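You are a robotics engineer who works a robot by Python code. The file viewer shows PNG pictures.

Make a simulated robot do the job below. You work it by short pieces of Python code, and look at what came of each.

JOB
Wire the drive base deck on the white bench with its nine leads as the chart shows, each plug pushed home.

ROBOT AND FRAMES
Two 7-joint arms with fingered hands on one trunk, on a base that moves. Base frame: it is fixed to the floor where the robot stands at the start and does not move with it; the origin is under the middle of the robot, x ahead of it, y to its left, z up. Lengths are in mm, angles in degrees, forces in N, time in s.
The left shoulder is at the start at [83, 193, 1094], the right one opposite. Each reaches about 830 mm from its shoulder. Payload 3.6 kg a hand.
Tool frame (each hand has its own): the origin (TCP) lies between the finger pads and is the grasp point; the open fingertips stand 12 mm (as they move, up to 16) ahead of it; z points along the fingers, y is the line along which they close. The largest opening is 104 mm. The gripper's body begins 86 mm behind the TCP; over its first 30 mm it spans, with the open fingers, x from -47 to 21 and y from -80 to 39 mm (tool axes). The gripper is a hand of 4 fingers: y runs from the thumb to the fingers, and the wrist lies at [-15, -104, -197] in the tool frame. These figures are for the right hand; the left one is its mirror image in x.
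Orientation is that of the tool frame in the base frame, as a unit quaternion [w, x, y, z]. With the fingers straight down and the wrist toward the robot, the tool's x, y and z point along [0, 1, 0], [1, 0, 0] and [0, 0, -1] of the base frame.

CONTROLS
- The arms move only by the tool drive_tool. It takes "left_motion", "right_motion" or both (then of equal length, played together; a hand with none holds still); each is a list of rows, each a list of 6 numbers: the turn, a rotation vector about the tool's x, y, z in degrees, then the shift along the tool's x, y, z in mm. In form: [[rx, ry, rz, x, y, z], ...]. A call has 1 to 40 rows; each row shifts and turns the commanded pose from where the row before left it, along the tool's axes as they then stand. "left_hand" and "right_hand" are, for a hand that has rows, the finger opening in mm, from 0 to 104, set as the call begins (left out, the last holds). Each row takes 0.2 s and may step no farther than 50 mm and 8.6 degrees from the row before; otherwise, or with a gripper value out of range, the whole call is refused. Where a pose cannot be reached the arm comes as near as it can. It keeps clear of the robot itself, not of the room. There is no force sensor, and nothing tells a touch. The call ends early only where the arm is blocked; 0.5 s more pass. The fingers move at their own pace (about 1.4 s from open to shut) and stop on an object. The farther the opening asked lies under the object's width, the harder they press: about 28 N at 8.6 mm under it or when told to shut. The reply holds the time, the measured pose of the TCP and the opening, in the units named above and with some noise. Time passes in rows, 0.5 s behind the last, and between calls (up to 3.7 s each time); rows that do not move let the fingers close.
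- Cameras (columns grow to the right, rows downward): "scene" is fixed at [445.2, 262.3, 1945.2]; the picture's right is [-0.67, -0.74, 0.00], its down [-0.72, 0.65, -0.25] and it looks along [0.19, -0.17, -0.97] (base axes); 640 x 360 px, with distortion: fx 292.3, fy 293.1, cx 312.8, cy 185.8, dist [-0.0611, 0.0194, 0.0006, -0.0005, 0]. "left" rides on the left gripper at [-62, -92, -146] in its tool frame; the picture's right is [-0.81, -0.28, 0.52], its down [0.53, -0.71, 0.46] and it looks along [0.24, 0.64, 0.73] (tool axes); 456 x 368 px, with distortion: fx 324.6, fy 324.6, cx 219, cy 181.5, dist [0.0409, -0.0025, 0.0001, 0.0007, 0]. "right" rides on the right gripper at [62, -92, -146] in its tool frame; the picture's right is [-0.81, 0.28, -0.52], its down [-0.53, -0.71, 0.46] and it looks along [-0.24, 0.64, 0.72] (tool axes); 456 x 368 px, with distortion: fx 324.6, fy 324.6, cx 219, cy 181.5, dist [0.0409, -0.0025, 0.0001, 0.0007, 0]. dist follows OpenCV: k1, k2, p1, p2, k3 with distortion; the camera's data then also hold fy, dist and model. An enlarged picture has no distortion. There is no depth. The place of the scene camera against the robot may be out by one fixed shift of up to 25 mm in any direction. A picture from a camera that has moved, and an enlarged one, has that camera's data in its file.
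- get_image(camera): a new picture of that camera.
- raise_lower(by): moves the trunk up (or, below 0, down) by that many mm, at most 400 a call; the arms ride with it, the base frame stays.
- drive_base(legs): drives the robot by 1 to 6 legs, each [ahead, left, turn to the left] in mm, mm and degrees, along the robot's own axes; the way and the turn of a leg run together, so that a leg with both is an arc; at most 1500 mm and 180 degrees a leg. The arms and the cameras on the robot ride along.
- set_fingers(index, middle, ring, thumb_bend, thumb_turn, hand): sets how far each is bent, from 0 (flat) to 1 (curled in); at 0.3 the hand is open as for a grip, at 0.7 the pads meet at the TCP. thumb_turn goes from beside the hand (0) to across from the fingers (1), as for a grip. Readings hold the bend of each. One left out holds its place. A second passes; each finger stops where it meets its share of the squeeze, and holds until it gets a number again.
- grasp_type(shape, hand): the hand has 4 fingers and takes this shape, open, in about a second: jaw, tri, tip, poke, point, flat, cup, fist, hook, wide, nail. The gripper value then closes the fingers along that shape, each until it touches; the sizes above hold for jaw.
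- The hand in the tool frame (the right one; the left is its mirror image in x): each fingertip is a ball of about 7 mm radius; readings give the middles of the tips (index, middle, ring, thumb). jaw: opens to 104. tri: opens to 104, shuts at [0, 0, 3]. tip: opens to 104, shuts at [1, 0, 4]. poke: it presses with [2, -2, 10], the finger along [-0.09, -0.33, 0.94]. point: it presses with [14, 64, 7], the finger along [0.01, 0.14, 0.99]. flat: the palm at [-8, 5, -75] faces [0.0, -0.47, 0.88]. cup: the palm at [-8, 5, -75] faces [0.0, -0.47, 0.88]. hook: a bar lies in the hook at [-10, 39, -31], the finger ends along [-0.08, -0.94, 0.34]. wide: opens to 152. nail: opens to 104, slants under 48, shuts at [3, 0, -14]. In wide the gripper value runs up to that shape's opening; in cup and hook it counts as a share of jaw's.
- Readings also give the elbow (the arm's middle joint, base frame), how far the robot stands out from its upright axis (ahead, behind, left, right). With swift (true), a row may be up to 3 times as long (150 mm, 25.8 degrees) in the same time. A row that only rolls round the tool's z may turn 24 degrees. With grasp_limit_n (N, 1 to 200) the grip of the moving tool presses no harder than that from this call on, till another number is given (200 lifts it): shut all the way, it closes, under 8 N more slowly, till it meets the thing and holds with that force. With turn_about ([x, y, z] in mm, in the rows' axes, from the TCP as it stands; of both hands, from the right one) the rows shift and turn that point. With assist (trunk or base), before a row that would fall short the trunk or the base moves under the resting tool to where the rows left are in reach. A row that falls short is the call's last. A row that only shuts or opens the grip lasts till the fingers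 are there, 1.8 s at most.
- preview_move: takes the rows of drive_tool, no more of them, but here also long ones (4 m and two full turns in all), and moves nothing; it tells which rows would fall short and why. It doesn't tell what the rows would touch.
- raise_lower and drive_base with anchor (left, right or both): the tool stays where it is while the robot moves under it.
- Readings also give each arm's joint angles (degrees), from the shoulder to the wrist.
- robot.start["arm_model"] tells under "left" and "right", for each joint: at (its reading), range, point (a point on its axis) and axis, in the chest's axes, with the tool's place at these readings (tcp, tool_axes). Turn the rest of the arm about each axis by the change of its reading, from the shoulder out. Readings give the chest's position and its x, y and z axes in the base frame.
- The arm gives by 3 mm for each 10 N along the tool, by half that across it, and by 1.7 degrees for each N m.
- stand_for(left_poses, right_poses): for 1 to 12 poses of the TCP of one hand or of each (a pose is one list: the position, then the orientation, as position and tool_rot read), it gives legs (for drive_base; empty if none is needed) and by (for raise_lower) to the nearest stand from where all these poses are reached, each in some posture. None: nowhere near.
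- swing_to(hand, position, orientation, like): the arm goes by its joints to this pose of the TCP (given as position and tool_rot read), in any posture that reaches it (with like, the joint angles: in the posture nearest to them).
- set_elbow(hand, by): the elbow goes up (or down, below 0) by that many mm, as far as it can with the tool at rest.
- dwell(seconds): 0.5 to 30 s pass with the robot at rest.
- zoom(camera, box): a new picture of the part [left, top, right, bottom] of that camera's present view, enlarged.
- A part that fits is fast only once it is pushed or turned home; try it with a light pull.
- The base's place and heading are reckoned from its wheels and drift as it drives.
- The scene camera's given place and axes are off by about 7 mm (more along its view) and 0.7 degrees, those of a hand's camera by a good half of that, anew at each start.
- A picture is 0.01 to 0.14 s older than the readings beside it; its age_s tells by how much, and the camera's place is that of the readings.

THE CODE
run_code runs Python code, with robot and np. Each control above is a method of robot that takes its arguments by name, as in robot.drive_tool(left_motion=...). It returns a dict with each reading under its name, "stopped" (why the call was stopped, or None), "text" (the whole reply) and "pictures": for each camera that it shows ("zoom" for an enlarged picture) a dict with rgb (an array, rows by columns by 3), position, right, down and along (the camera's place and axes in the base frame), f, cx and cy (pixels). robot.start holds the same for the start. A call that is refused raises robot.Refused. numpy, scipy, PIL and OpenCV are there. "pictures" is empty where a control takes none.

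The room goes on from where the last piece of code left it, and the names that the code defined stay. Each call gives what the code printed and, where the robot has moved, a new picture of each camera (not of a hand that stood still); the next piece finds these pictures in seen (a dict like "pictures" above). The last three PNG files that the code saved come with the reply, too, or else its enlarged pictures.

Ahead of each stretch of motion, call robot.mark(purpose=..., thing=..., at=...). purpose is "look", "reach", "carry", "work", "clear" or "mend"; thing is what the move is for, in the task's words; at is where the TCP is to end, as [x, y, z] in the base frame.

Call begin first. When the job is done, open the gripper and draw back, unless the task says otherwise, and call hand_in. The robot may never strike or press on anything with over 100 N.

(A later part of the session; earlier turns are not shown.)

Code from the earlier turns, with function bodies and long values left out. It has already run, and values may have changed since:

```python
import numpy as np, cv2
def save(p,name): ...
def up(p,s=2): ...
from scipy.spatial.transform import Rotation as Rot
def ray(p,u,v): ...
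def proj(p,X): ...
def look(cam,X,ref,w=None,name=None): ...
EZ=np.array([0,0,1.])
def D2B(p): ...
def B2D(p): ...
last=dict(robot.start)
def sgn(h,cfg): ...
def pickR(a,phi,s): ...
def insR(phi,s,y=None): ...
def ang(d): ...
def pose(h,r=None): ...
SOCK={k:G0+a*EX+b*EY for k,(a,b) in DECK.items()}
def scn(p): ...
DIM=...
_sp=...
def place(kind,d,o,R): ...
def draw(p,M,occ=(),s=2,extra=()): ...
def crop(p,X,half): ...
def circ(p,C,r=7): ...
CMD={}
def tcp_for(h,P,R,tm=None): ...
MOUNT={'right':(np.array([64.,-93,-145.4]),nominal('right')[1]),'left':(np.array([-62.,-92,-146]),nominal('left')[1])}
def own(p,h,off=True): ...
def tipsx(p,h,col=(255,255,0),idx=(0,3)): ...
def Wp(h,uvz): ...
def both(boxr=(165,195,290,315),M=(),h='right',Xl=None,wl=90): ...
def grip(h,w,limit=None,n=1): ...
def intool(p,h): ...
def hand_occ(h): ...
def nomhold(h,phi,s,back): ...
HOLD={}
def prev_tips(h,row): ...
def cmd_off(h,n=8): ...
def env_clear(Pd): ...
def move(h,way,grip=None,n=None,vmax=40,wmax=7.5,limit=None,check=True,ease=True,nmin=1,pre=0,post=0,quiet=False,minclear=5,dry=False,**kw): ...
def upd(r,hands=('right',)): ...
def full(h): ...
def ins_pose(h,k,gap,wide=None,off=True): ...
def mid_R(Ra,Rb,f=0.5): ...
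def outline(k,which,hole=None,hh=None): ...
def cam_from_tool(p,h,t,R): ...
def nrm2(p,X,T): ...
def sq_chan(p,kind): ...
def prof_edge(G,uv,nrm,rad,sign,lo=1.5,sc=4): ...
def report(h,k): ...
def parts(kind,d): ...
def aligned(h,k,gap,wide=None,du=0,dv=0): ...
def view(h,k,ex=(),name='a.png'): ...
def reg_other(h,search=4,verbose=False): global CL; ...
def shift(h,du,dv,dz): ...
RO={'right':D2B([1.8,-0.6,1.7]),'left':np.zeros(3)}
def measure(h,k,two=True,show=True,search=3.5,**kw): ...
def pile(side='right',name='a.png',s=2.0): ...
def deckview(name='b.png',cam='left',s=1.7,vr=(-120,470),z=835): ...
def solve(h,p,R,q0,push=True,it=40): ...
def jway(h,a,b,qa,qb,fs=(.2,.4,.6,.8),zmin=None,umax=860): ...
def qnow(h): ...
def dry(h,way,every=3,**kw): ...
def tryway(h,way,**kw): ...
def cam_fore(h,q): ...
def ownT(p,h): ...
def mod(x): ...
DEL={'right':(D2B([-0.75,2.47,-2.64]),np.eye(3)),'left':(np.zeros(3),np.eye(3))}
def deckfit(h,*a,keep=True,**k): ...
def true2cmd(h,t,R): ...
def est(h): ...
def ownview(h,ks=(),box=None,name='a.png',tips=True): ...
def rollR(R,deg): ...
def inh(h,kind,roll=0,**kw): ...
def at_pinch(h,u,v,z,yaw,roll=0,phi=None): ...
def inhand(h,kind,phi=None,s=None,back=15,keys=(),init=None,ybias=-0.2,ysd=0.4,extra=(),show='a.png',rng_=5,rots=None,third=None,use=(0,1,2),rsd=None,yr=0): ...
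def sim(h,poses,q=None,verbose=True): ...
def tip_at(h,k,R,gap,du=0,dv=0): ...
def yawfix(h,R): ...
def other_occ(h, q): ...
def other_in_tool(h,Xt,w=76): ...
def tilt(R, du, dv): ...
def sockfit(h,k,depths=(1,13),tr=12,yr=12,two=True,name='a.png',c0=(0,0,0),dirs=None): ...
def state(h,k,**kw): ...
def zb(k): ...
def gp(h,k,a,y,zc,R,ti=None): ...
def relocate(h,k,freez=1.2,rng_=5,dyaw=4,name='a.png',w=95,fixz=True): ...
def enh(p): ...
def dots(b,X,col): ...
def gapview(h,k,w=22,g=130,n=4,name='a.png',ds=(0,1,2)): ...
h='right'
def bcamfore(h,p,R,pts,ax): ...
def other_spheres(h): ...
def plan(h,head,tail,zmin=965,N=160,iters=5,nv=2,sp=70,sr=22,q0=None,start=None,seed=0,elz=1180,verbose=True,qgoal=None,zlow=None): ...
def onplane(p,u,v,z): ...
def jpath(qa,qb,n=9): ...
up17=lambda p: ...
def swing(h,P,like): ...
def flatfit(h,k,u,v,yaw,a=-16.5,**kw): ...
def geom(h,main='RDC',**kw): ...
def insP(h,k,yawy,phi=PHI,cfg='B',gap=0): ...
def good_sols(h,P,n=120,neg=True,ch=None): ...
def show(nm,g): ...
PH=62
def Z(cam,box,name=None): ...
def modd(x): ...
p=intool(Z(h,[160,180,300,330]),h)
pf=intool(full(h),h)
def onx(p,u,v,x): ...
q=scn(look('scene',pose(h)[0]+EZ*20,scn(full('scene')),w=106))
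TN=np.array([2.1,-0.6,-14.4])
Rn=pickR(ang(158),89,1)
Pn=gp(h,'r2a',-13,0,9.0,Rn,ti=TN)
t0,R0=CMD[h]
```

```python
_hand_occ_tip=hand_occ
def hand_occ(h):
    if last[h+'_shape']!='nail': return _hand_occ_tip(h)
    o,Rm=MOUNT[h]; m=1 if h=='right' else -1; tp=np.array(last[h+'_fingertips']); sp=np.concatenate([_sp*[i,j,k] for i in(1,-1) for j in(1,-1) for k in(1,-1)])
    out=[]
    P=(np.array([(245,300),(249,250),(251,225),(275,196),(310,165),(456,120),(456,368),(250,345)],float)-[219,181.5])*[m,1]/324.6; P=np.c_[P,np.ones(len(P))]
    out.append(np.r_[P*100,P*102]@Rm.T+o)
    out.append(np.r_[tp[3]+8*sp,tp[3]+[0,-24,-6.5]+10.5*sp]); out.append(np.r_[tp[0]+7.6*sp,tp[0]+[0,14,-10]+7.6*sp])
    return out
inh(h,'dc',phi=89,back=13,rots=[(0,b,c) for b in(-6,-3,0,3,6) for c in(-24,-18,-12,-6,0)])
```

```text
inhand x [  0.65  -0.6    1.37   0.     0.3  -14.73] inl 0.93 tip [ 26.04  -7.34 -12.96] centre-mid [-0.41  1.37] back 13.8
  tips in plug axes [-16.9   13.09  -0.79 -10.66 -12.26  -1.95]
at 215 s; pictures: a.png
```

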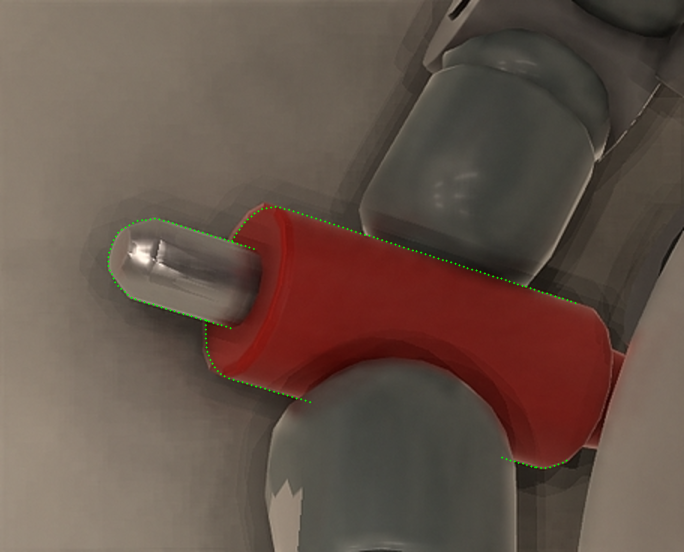

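```python
t0,R0=CMD[h]; mid=np.array(last['right_fingertips'])[[0,3]].mean(0); piv=t0+R0@mid
Rn=pickR(ang(174),68,1)
r=move(h,[(piv+D2B([-12,8,-0.3])-Rn@mid,Rn)],n=4,post=0)
inh(h,'dc',phi=68,back=13,rots=[(0,b,c) for b in(-4,0,4,8,12,16,20) for c in(-15,-10,-5,0,5)],show='b.png')
r=grip(h,0,limit=200,n=2)
inh(h,'dc',phi=68,back=13,init=True)
```

```text
right rows 4 max err 0.0 min clear 20 (sphere 9) min margin 27 end [ -12.   64.    7.   70.  108.  -88. -104.] elbow [ 377. -174. 1126.]
  camera near forearm in rows [3]
t=216.3 stopped=None | right uvz=[ 520.37 -162.02  793.1 ] w=8.0 tips=[[3.7, 10.3, -14.1], [3.8, -12.9, -16.5]] q=[-12, 63, 10, 71, 106, -90, -104] elbow=[ 371. -170. 1121.]
  read-cmd [-0.47  1.01  1.93] ang 0.09
inhand x [  1.03  -0.28   2.43   0.     4.21 -12.1 ] inl 0.93 tip [24.62 -6.25 -6.02] centre-mid [-0.1  2.5] back 13.9
  tips in plug axes [-16.    11.49  -1.52 -11.77 -11.37  -3.48]
t=217.2 stopped=None | right uvz=[ 519.91 -162.24  792.8 ] w=6.7 tips=[[4.4, 8.6, -14.9], [3.8, -11.0, -16.2]] q=[-12, 63, 10, 70, 106, -90, -104] elbow=[ 371. -170. 1118.]
inhand x [  0.42  -0.29   3.09  -0.     8.93 -13.19] inl 0.37 tip [24.57 -6.53 -7.7 ] centre-mid [-0.29  3.08] back 13.0
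  tips in plug axes [-14.78   9.85  -2.91 -11.21  -9.47  -3.34]
at 217 s; pictures: scene, right, b.png, a.png
```

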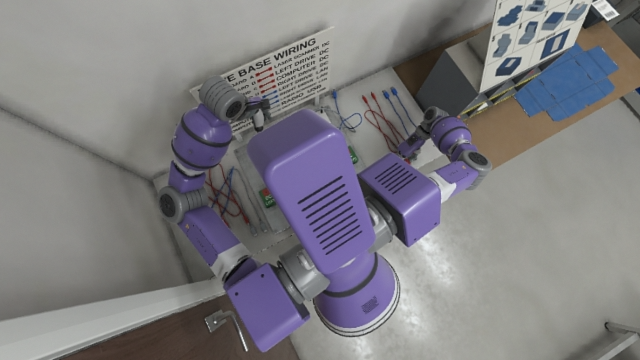

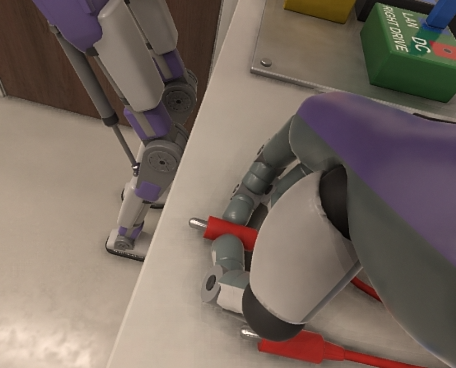

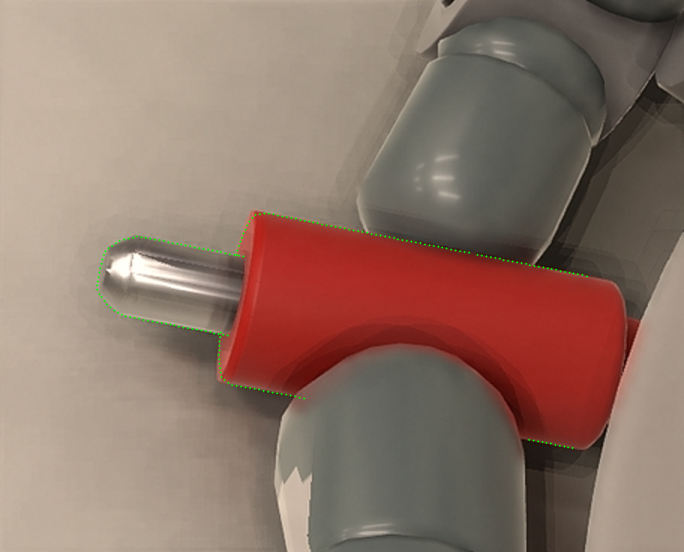

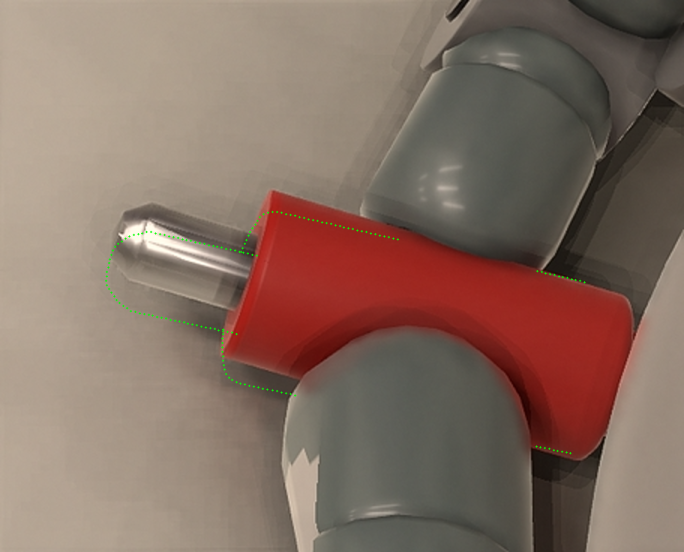

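```python
rots=[(0,b,c) for b in(-4,0,4,8,12) for c in(-12,-8,-4,0,4)]
inh(h,'dc',phi=68,back=13,rots=rots,show='b.png')
robot.mark(purpose='carry',thing='red lead plug to RIGHT DC',at=insP(h,'RDC',95,PH,gap=18)[0].tolist())
r=move(h,[shift(h,0,0,15)],n=2,post=1)
inh(h,'dc',phi=68,back=13,rots=rots)
```

```text
inhand x [ 0.59 -0.17  2.29  0.    3.73 -5.32] inl 0.92 tip [24.93 -3.44 -6.23] centre-mid [-0.13  2.32] back 13.5
  tips in plug axes [-13.88   9.93  -1.86 -13.04  -9.69  -2.79]
right rows 2 max err 0.0 min clear 27 (sphere 9) min margin 26 end [ -17.   66.   11.   73.  109.  -88. -103.] elbow [ 371. -178. 1136.]
  camera near forearm in rows [0, 1]
t=218.3 stopped=None | right uvz=[ 519.7  -163.43  806.6 ] w=6.5 tips=[[3.8, 9.3, -14.1], [3.8, -11.0, -16.2]] q=[-17, 65, 13, 74, 108, -89, -102] elbow=[ 369. -177. 1130.]
  read-cmd [-1.14 -0.4   0.43] ang 0.06
inhand x [ 0.87 -0.15  2.57  0.    1.83 -3.64] inl 0.87 tip [24.58 -2.42 -4.75] centre-mid [-0.1   2.59] back 13.8
  tips in plug axes [-14.08  10.25  -1.63 -13.51 -10.06  -3.56]
at 218 s; pictures: scene, right, b.png, a.png
```

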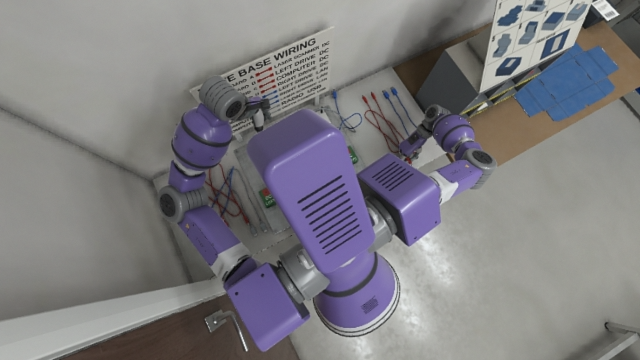

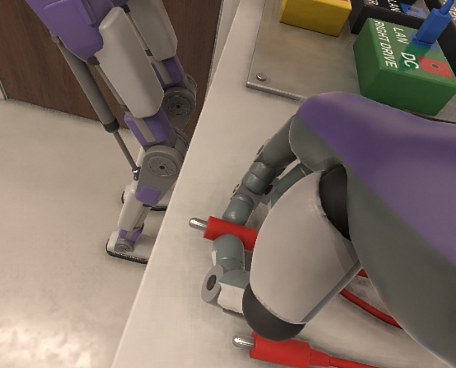

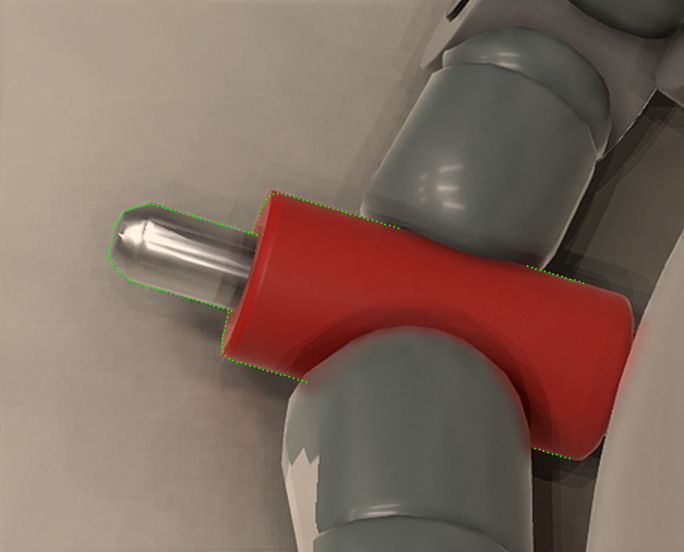

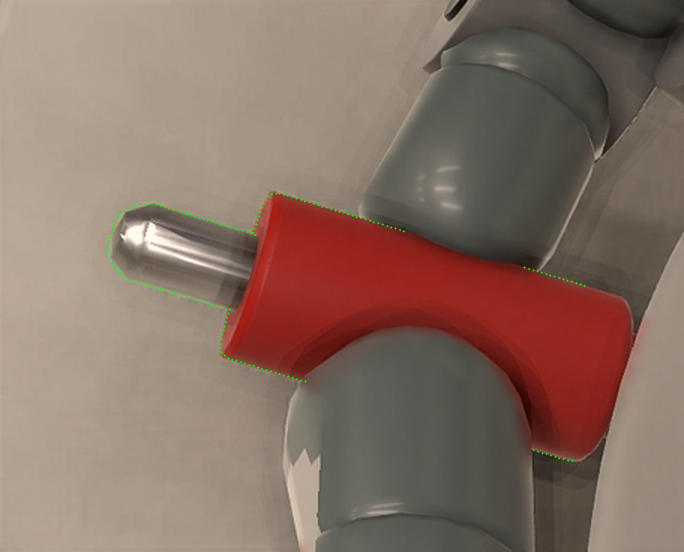

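```python
def dc_pose(h,k,yawy,lean,gap,du=0,dv=0):
    """tool leaning by `lean`, closing line along yawy; the held plug's tip `gap` above the hole"""
    R=insR(lean,sgn(h,'B'),ang(yawy)); H=HOLD[h]; a=R@H['R'][:,0]; y=ang(yawy)
    sk=np.degrees(np.arcsin(a@y)); R=Rot.from_rotvec(np.cross(y,-EZ)*np.radians(sk)).as_matrix()@R
    return tip_at(h,k,R,gap,du,dv)
DEL[h]=(D2B([2,1,1]),np.eye(3))
t0,R0=CMD[h]; k='RDC'
for yy in(85,100,112):
    PA=dc_pose(h,k,yy,68,14); print(yy,B2D(PA[1]@HOLD[h]['R'][:,0]))
    way=[(t0+D2B([5,5,35]),R0),(D2B([600,-70,900]),mid_R(R0,PA[1],0.5)),(PA[0]+D2B([-12,-8,22]),PA[1]),PA]
    dry(h,way+[(PA[0]-EZ*24,PA[1])],every=3)
```

```text
85 [-0.03  0.   -1.  ]
right rows 16 max err 0.0 min clear 14 (sphere 10) min margin 12 end [ -17.    7.   29.  114.   98.  -51. -160.] elbow [230.  42. 989.]
  camera near forearm in rows [0, 1, 2, 3]
[ 523. -161.  827.] [ -23.   67.   18.   77.  111.  -89. -100.] 0.0 43 [ 365. -184. 1148.]
[ 551. -130.  878.] [-38.  56.  45.  99. 107. -84. -98.] 0.0 77 [ 298. -171. 1149.]
[590. -83. 899.] [ -35.   42.   49.  115.  101.  -75. -101.] 0.0 131 [ 251. -132. 1109.]
[624. -32. 900.] [ -30.   27.   45.  125.   94.  -64. -114.] 0.0 100 [ 218.  -71. 1060.]
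[657.  21. 897.] [ -25.   13.   36.  126.   94.  -54. -139.] 0.0 73 [ 206.    5. 1018.]
[685.  44. 849.] [ -17.    7.   29.  114.   98.  -51. -160.] 0.0 14 [230.  42. 989.]
every row is in reach
100 [-0.03 -0.01 -1.  ]
right rows 16 max err 0.0 min clear 14 (sphere 10) min margin 9 end [ -12.   12.   32.  107.  101.  -69. -163.] elbow [264.  14. 980.]
  camera near forearm in rows [0, 1, 2, 3]
[ 523. -161.  827.] [ -23.   67.   18.   77.  111.  -89. -100.] 0.0 43 [ 365. -184. 1149.]
[ 551. -130.  878.] [ -37.   57.   43.   97.  109.  -86. -101.] 0.0 72 [ 305. -173. 1150.]
[590. -83. 899.] [ -34.   45.   48.  110.  106.  -79. -108.] 0.0 117 [ 265. -142. 1113.]
[623. -31. 900.] [ -28.   33.   44.  118.  104.  -71. -124.] 0.0 104 [ 240.  -94. 1066.]
[657.  24. 897.] [ -21.   20.   37.  118.  104.  -66. -146.] 0.0 73 [ 234.  -32. 1018.]
[684.  48. 849.] [ -12.   12.   32.  107.  101.  -69. -163.] 0.0 14 [264.  14. 980.]
every row is in reach
112 [-0.03 -0.01 -1.  ]
right rows 16 max err 0.0 min clear 14 (sphere 10) min margin 7 end [  -6.   17.   32.  100.  102.  -82. -165.] elbow [297.  -6. 975.]
  camera near forearm in rows [0, 1, 2, 3]
[ 523. -161.  827.] [ -23.   67.   18.   78.  111.  -89. -100.] 0.0 43 [ 365. -184. 1149.]
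[ 551. -130.  878.] [ -36.   58.   42.   95.  111.  -87. -104.] 0.0 67 [ 312. -175. 1151.]
[590. -83. 899.] [ -33.   49.   46.  106.  110.  -82. -113.] 0.0 104 [ 279. -151. 1118.]
[623. -31. 900.] [ -26.   38.   42.  112.  110.  -76. -130.] 0.0 107 [ 261. -113. 1073.]
[655.  26. 897.] [ -18.   27.   35.  112.  110.  -74. -151.] 0.0 74 [ 261.  -62. 1023.]
[683.  50. 849.] [  -6.   17.   32.  100.  102.  -82. -165.] 0.0 14 [297.  -6. 975.]
every row is in reach
at 218 s; pictures: scene
```

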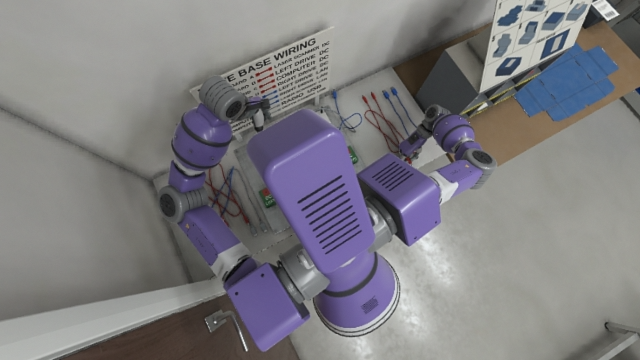

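```python
PA=dc_pose(h,k,90,66,14)
way=[(t0+D2B([5,5,35]),R0),(D2B([600,-70,900]),mid_R(R0,PA[1],0.5)),(PA[0]+D2B([-12,-8,22]),PA[1]),PA]
r=move(h,way,post=1)
inh(h,'dc',phi=68,back=13,rots=[(0,b,c) for b in(-4,0,4,8,12,16) for c in(-8,-4,0,4)],show='b.png')
e=measure(h,k)
```

```text
right rows 15 max err 0.0 min clear 43 (sphere 9) min margin 20 end [ -18.   12.   30.  117.   97.  -55. -152.] elbow [235.  14. 995.]
  camera near forearm in rows [0, 1, 2, 3]
t=221.8 stopped=None | right uvz=[685.55  47.34 872.7 ] w=6.3 tips=[[3.8, 9.3, -14.1], [3.8, -11.0, -16.2]] q=[-18, 12, 30, 117, 98, -54, -153] elbow=[ 235.   15. 1000.]
  read-cmd [ 0.15  1.85 -0.01] ang 0.14
inhand x [ 1.03 -0.19  2.7  -0.    4.06 -3.01] inl 0.85 tip [24.98 -2.21 -5.39] centre-mid [-0.14  2.75] back 13.8
  tips in plug axes [-14.05  10.29  -1.8  -13.64 -10.02  -3.72]
deck: true-cmd [1.69 3.03 0.89] true-read [1.54 1.18 0.9 ] rot [-0.11  0.04  0.04] [] sd [0.24 0.08 0.05] SLAN:48/48,31/32 RLAN:35/48,5/32 RDC:48/48,20/24 H:23/48,6/32 K:48/48,31/32
  TIP rel RDC [-1.02  2.15 13.78] front z 23.08 tilt u,v -6.0 0.4 yaw 90.2
inhand x [-1.1  -0.55  2.07 -0.    6.47 -4.62] inl 0.66 tip [25.39 -3.35 -7.15] centre-mid [-0.66  1.92] back 13.7
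  TIP rel RDC [-2.8   0.98 14.05] front z 23.30 tilt u,v -8.3 -1.2 yaw 90.2
at 222 s; pictures: scene, right, b.png, a.png
```

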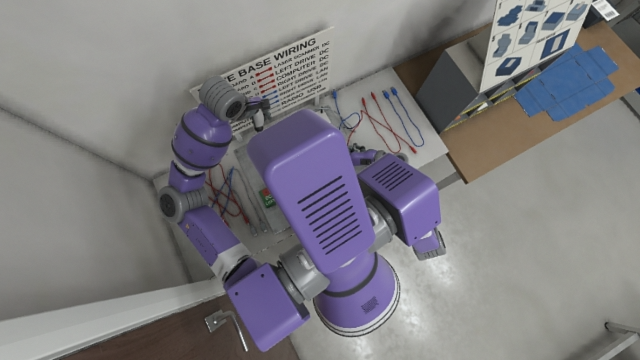

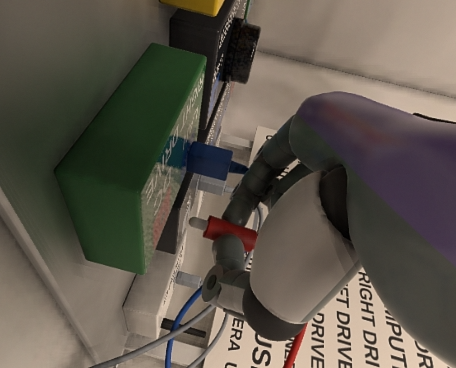

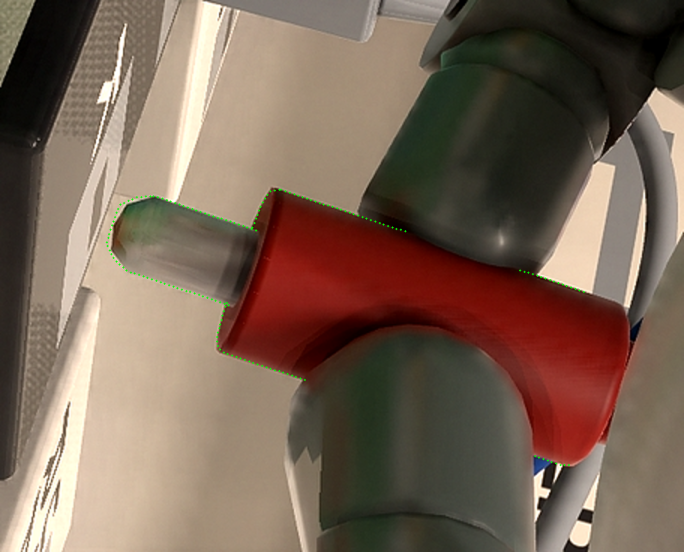

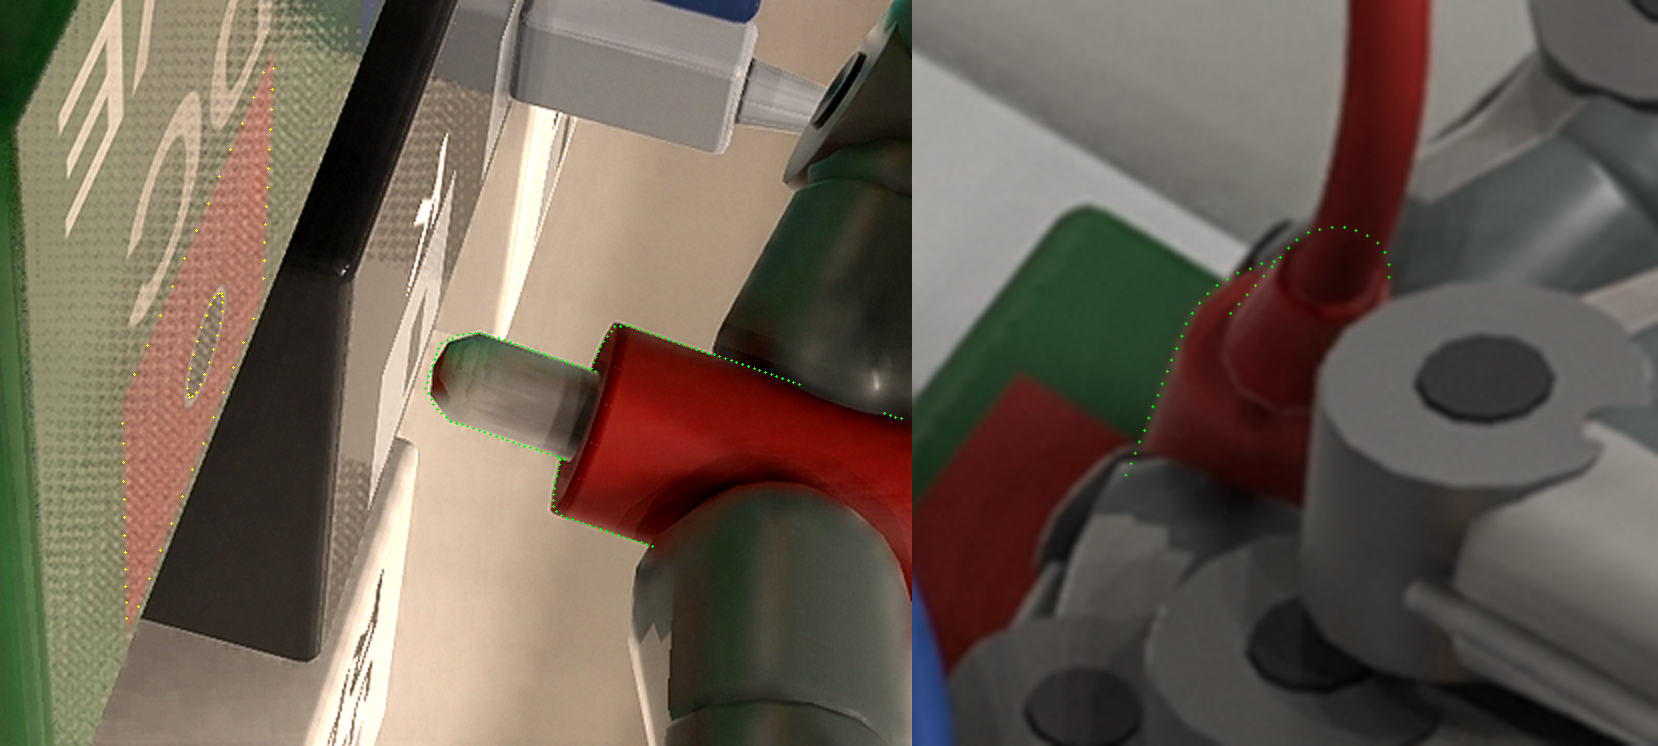

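```python
H2=dict(HOLD[h]); inh(h,'dc',phi=68,back=13,init=True,show=None); H1=dict(HOLD[h])
q=other_in_tool(h,H1['o']-15*H1['R'][:,0]); q0=dict(q); q0['occ']=[]
ims=[draw(crop(q0,H1['o']-20*H1['R'][:,0],22),[place('dc',DIM['dc'],Hx['o'],Hx['R'])],s=5) for Hx in(H1,H2)]
save(np.hstack(ims),'a.png')
```

```text
inhand x [ 0.87 -0.12  2.8  -0.    7.65 -5.33] inl 0.85 tip [25.12 -3.02 -6.72] centre-mid [-0.07  2.87] back 13.5
  tips in plug axes [-14.17  10.18  -2.   -12.82 -10.11  -3.78]
at 222 s; pictures: a.png
```

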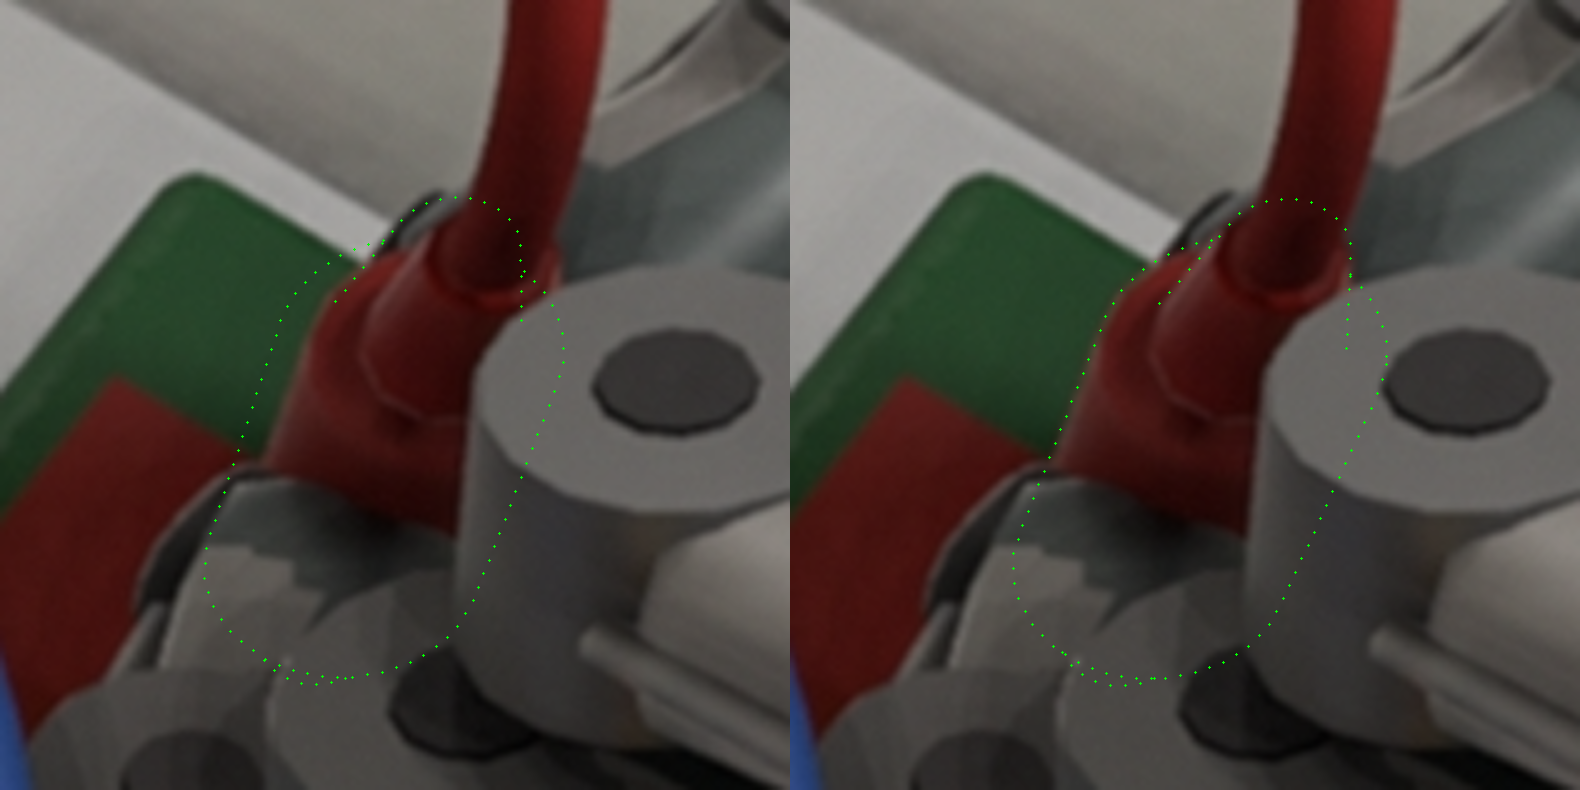

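```python
HOLD[h]=H2
robot.mark(purpose='work',thing='red plug into RIGHT DC',at=shift(h,0,-1,-24)[0].tolist())
r=move(h,[shift(h,3.0,-0.9,-6),shift(h,3.0,-0.9,-12.8)],n=3,post=1)
e=measure(h,k,ysd=0.8)
```

```text
right rows 3 max err 0.0 min clear 30 (sphere 9) min margin 17 end [ -17.   12.   29.  114.   98.  -55. -155.] elbow [240.  14. 993.]
t=222.6 stopped=None | right uvz=[689.01  44.3  861.  ] w=6.3 tips=[[3.8, 9.3, -14.1], [3.8, -11.0, -16.2]] q=[-17, 12, 29, 114, 98, -55, -155] elbow=[239.  13. 994.]
  read-cmd [ 0.62 -0.29  1.09] ang 0.23
deck: true-cmd [1.52 1.44 1.96] true-read [0.9  1.73 0.87] rot [-0.04  0.07 -0.05] [] sd [0.45 0.17 0.05] SLAN:46/48,26/32 RLAN:34/48,5/32 RDC:48/48,19/24 H:26/48,2/32 K:36/37,18/19
  TIP rel RDC [ 0.02 -1.51  2.33] front z 11.58 tilt u,v -8.4 -1.2 yaw 90.3
inhand x [-1.14 -0.83  1.66 -0.    6.67 -4.9 ] inl 0.73 tip [25.52 -3.74 -7.63] centre-mid [-0.93  1.52] back 13.7
  TIP rel RDC [-0.47 -1.91  2.38] front z 11.62 tilt u,v -8.6 -1.5 yaw 90.3
at 223 s; pictures: scene, right, a.png
```

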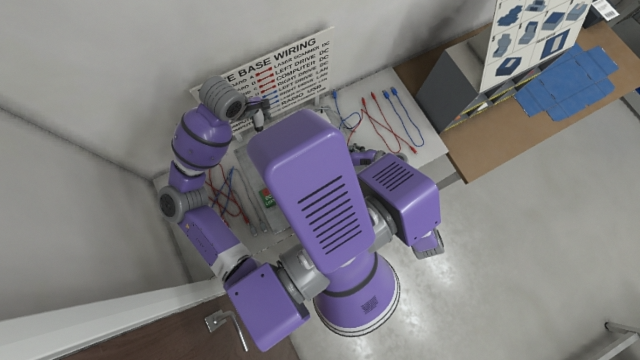

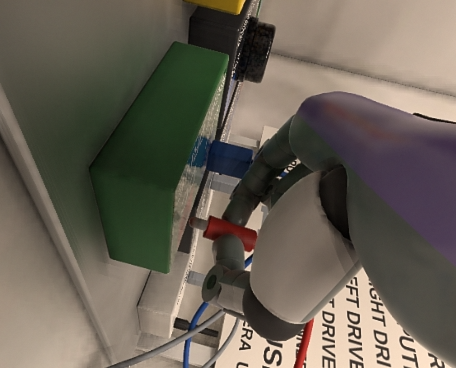

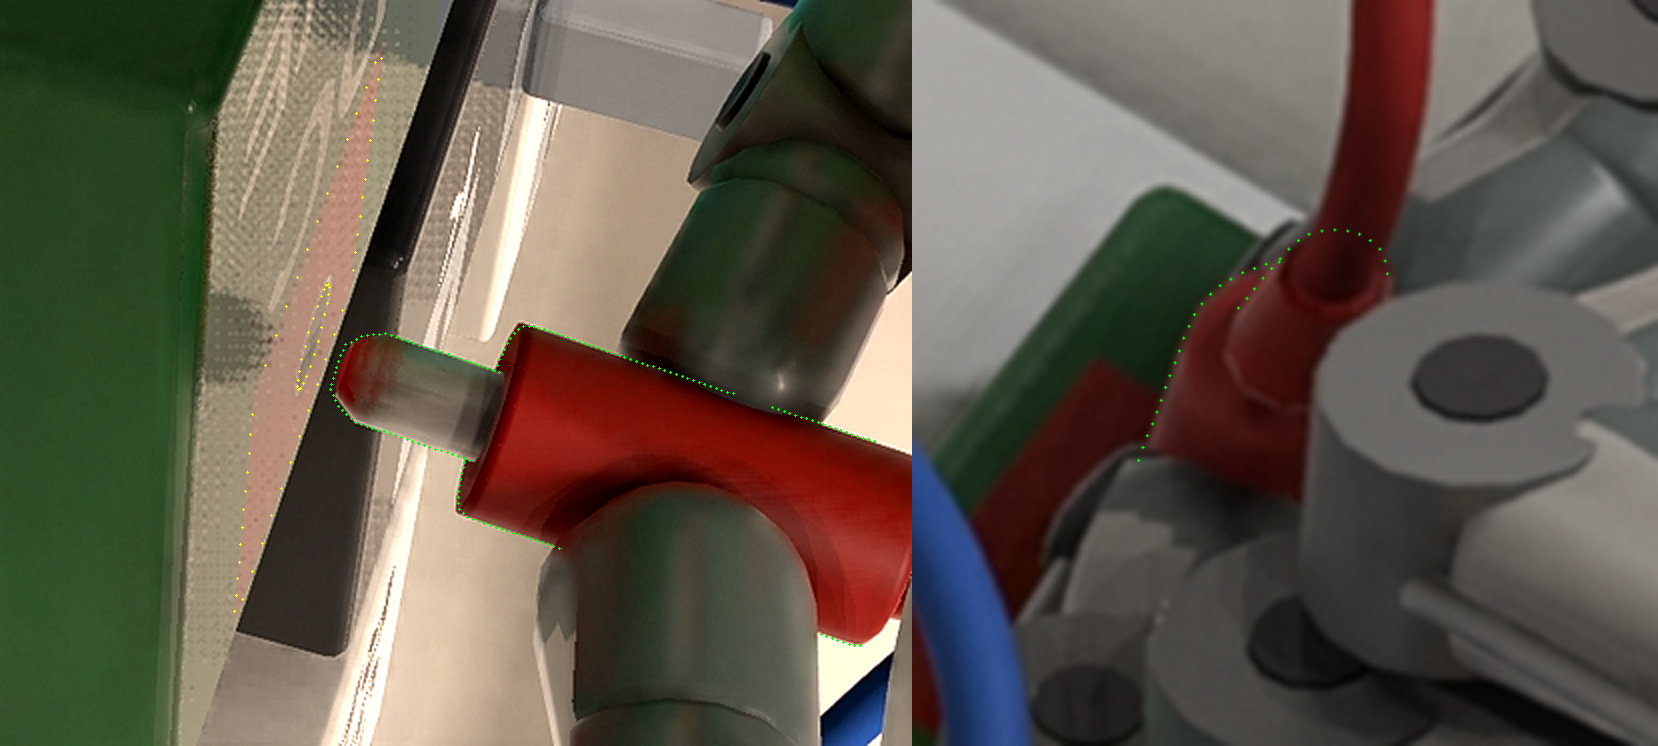

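```python
r=move(h,[shift(h,0.3,1.4,-1.2),shift(h,0.1,1.5,-6.0)],n=3,post=0,vmax=3)
e=measure(h,k,ysd=0.8)
```

```text
right rows 3 max err 0.0 min clear 24 (sphere 9) min margin 16 end [ -16.   12.   29.  113.   98.  -55. -156.] elbow [241.  17. 991.]
t=223.5 stopped=None | right uvz=[688.2   45.44 854.7 ] w=6.2 tips=[[3.8, 9.3, -14.1], [3.8, -11.0, -16.2]] q=[-17, 12, 29, 113, 99, -55, -156] elbow=[240.  18. 990.]
  read-cmd [-0.29 -0.65  0.79] ang 0.14
deck: true-cmd [1.95 1.86 2.76] true-read [2.25 2.52 1.97] rot [-0.11  0.03 -0.01] [] sd [0.69 0.25 0.06] SLAN:35/48,20/32 RLAN:24/48,8/32 RDC:43/44,4/17 H:22/48,2/32 K:32/36,15/17
  TIP rel RDC [ 0.08  0.06 -2.83] front z 6.41 tilt u,v -8.5 -1.4 yaw 90.3
inhand x [-1.37 -0.4   2.3   0.    4.18 -3.26] inl 0.55 tip [24.81 -2.63 -6.09] centre-mid [-0.48  2.19] back 13.5
  TIP rel RDC [ 1.77  1.17 -2.74] front z 6.56 tilt u,v -6.1 0.3 yaw 90.2
at 224 s; pictures: scene, right, a.png
```

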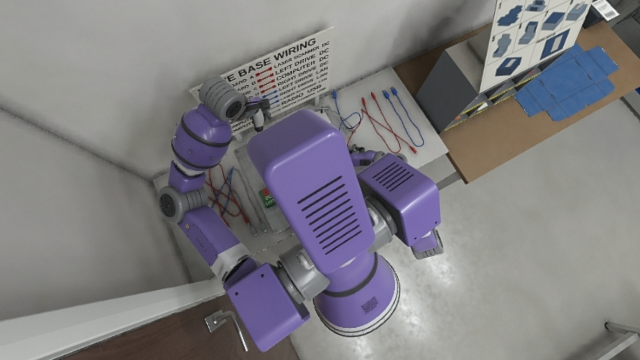

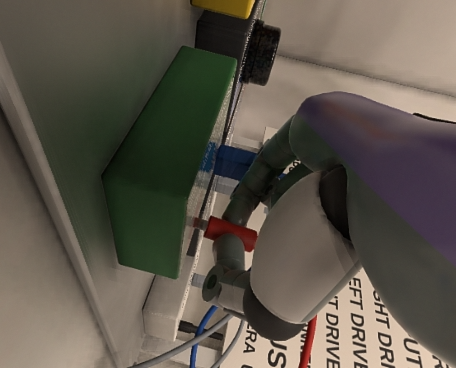

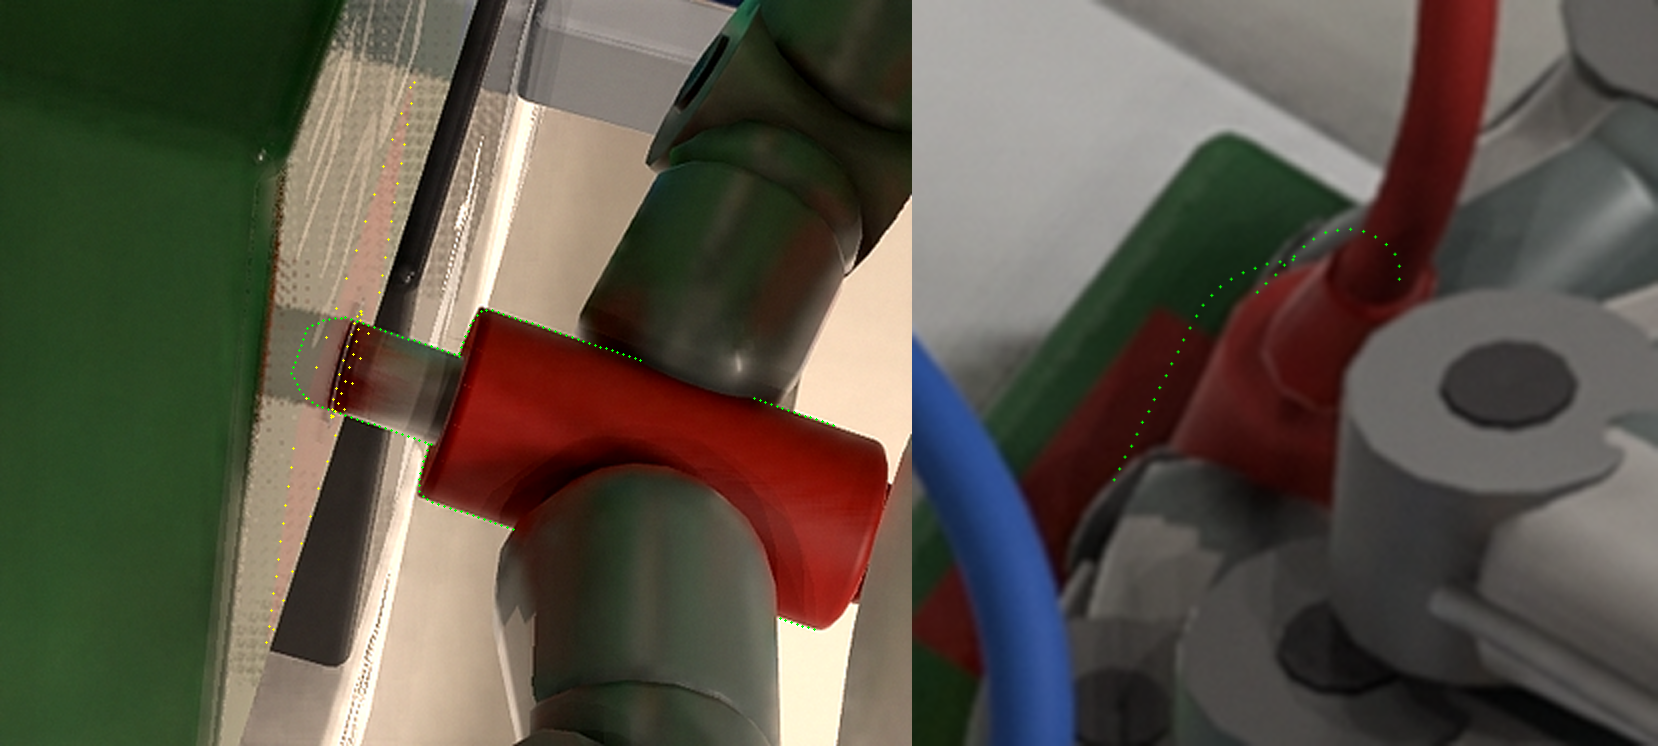

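```python
r=move(h,[shift(h,-2.2,0,-1.5),shift(h,-2.7,0,-5.5)],n=3,post=0,vmax=3)
inh(h,'dc',phi=68,back=13,rots=[(0,b,c) for b in(-8,-4,0,4) for c in(-8,-4,0,4)],show=None,use=(0,2))
e=measure(h,k,two=False,use=(0,2))
```

```text
right rows 3 max err 0.0 min clear 18 (sphere 9) min margin 15 end [ -16.   11.   29.  112.   98.  -55. -157.] elbow [240.  21. 990.]
t=224.4 stopped=None | right uvz=[686.58  45.33 853.3 ] w=6.2 tips=[[3.8, 9.3, -14.1], [-0.4, -11.1, -16.2]] q=[-17, 11, 29, 113, 99, -55, -157] elbow=[243.  21. 990.]
  read-cmd [ 0.78 -0.76  4.89] ang 0.21
inhand x [ 1.31 -0.27  1.7  -0.   -1.79 -2.64] inl 0.83 tip [22.71 -2.19 -4.08] centre-mid [-0.2   1.66] back 14.4
  tips in plug axes [-12.5   10.5   -1.53 -16.25 -10.09  -1.79]
deck: true-cmd [4.87 3.57 4.58] true-read [ 4.09  4.33 -0.32] rot [-0.09 -0.05 -0.06] [] sd [1.08 0.34 0.06] SLAN:37/48,11/32 RLAN:19/48,11/32 RDC:42/45,5/21 H:19/48,3/32 K:23/36,11/18
  TIP rel RDC [ 4.74  3.25 -5.33] front z 4.02 tilt u,v 0.1 0.9 yaw 90.1
inhand x [-0.61 -0.09  1.78 -0.    0.28 -3.95] inl 0.83 tip [23.04 -2.67 -4.73] centre-mid [-0.13  1.78] back 14.4
  TIP rel RDC [ 4.    2.78 -5.39] front z 3.95 tilt u,v -2.0 -0.5 yaw 90.1
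at 224 s; pictures: scene, right, a.png
```

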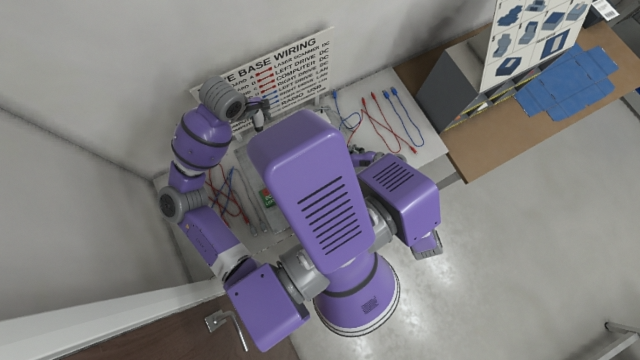

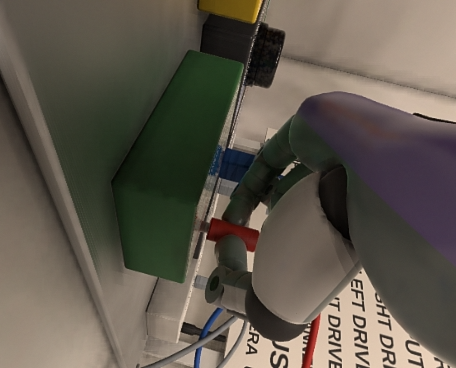

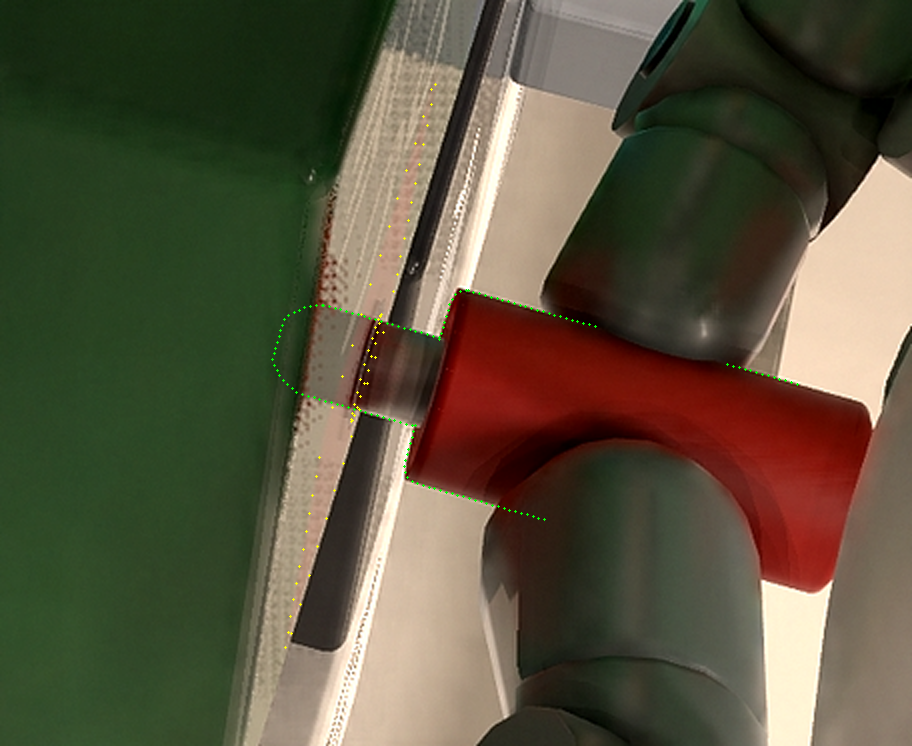

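```python
r=move(h,[shift(h,0,0,-6.5)],n=3,post=0,vmax=3)
def gapview2(h,k,w=26,g=150,name='a.png'):
    t,R=pose(h); t=t+RO[h]; ref=cam_from_tool(full(h),h,t,R); u,v=proj(ref,SOCK[k]+EZ*6)
    im=np.mean([Z(h,[u-w,v-w*.8,u+w,v+w*.8])['rgb'].astype(float) for i in range(2)],0); save(cv2.resize(np.clip((im/g)**0.8*255,0,255).astype(np.uint8),None,fx=1.6,fy=1.6,interpolation=cv2.INTER_CUBIC),name)
gapview2(h,k,w=34,g=220)
```

```text
right rows 3 max err 0.0 min clear 12 (sphere 9) min margin 13 end [ -16.   10.   29.  111.   98.  -56. -159.] elbow [243.  25. 988.]
t=225.1 stopped=None | right uvz=[685.94  46.2  846.5 ] w=6.3 tips=[[3.8, 9.3, -14.1], [-0.6, -11.5, -15.9]] q=[-17, 13, 27, 111, 100, -53, -159] elbow=[240.  15. 996.]
  read-cmd [0.15 0.11 4.59] ang 0.21
at 225 s; pictures: scene, right, a.png
```

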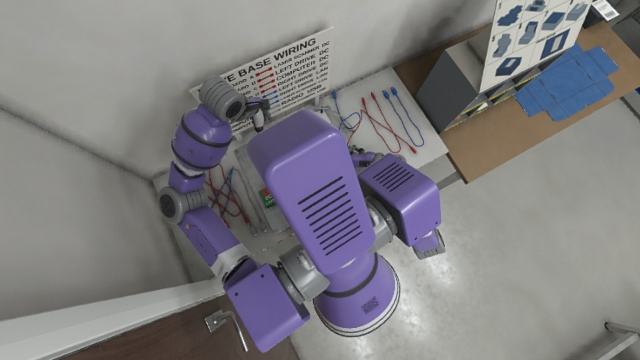

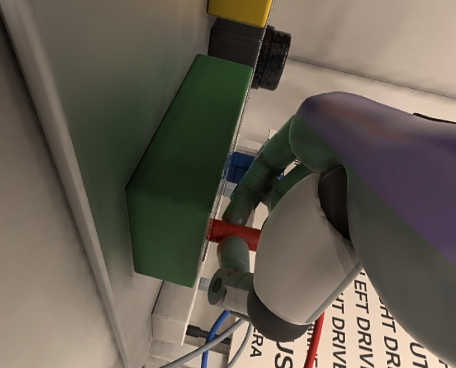

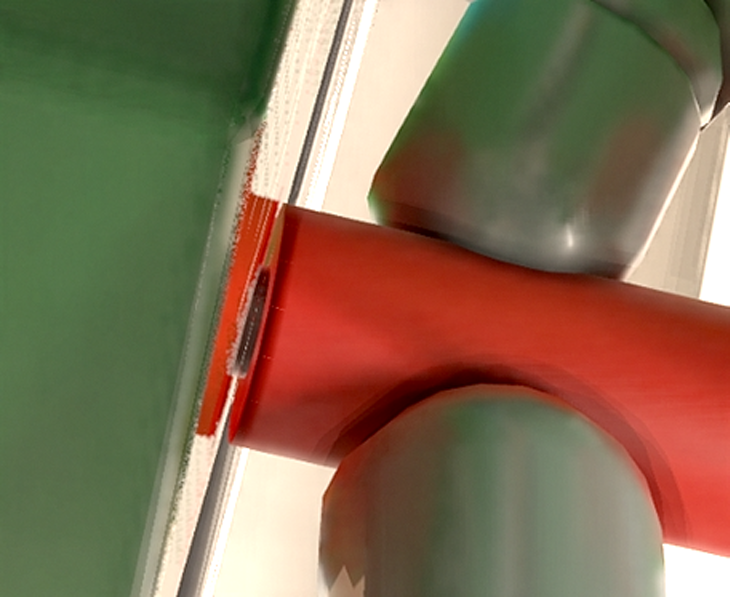

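```python
r=move(h,[shift(h,0,-0.8,-2.0)],n=1,post=0,vmax=3)
gapview2(h,k,w=34,g=220)
```

```text
right rows 1 max err 0.0 min clear 10 (sphere 9) min margin 12 end [ -16.   12.   28.  110.  100.  -54. -160.] elbow [242.  18. 992.]
t=225.7 stopped=None | right uvz=[686.25  47.42 844.7 ] w=5.9 tips=[[3.8, 9.3, -14.1], [-0.6, -11.5, -15.9]] q=[-17, 13, 27, 111, 101, -53, -159] elbow=[240.  15. 996.]
  read-cmd [0.46 2.12 4.79] ang 0.27
at 226 s; pictures: scene, a.png
```

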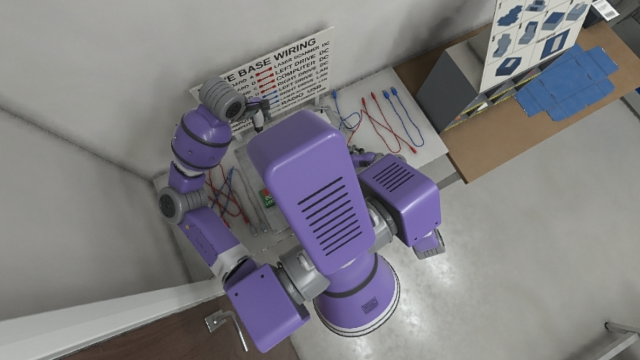

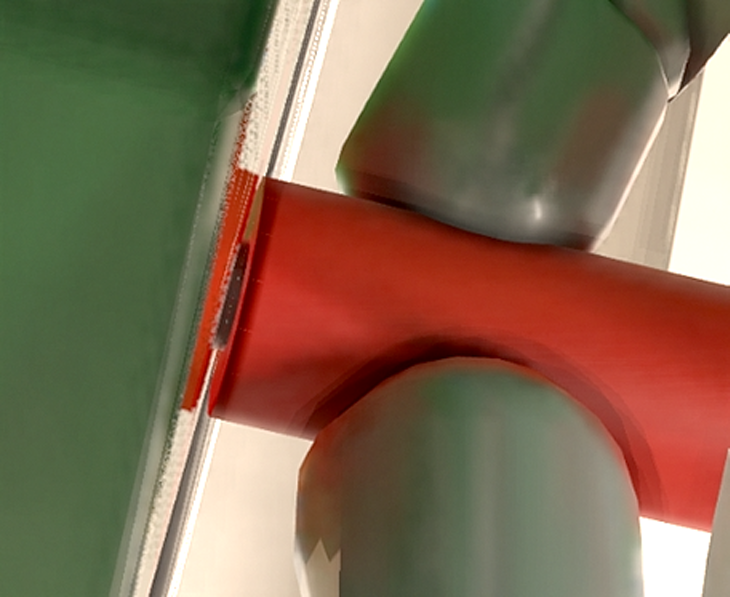

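```python
r=move(h,[shift(h,0,1.0,8.0)],n=2,post=1,vmax=5)
gapview2(h,k,w=34,g=220)
```

```text
right rows 2 max err 0.0 min clear 14 (sphere 9) min margin 13 end [ -17.   12.   28.  112.   99.  -54. -158.] elbow [240.  18. 993.]
t=226.4 stopped=None | right uvz=[686.79  46.11 848.1 ] w=5.6 tips=[[3.8, 9.3, -14.1], [1.6, -11.3, -14.7]] q=[-17, 13, 27, 112, 100, -53, -158] elbow=[240.  12. 993.]
  read-cmd [ 1.   -0.18  0.19] ang 0.14
at 226 s; pictures: scene, a.png
```

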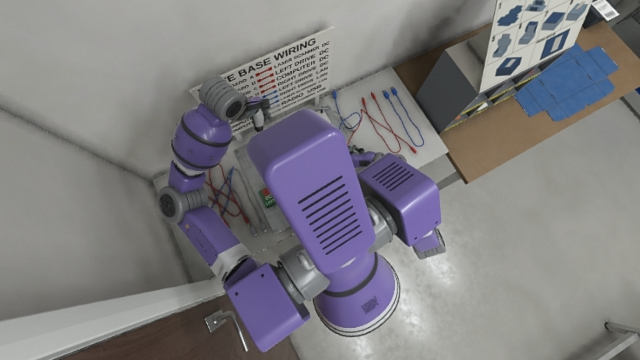

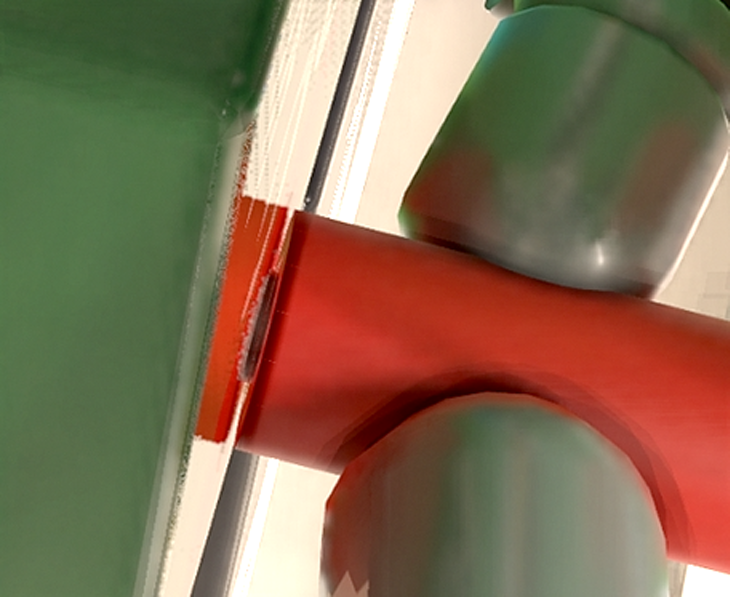

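```python
r=move(h,[shift(h,0,0,2.0)],n=1,post=0,vmax=5)
gapview2(h,k,w=34,g=220)
T=pile('right','b.png')
```

```text
right rows 1 max err 0.0 min clear 20 (sphere 9) min margin 14 end [ -17.   12.   28.  112.  100.  -53. -158.] elbow [239.  13. 995.]
t=226.9 stopped=None | right uvz=[685.87  46.49 849.2 ] w=5.6 tips=[[3.8, 8.2, -13.6], [1.7, -10.9, -14.6]] q=[-18, 13, 27, 112, 100, -53, -158] elbow=[239.  12. 995.]
  read-cmd [ 0.07  0.2  -0.71] ang 0.21
at 227 s; pictures: scene, a.png, b.png
```

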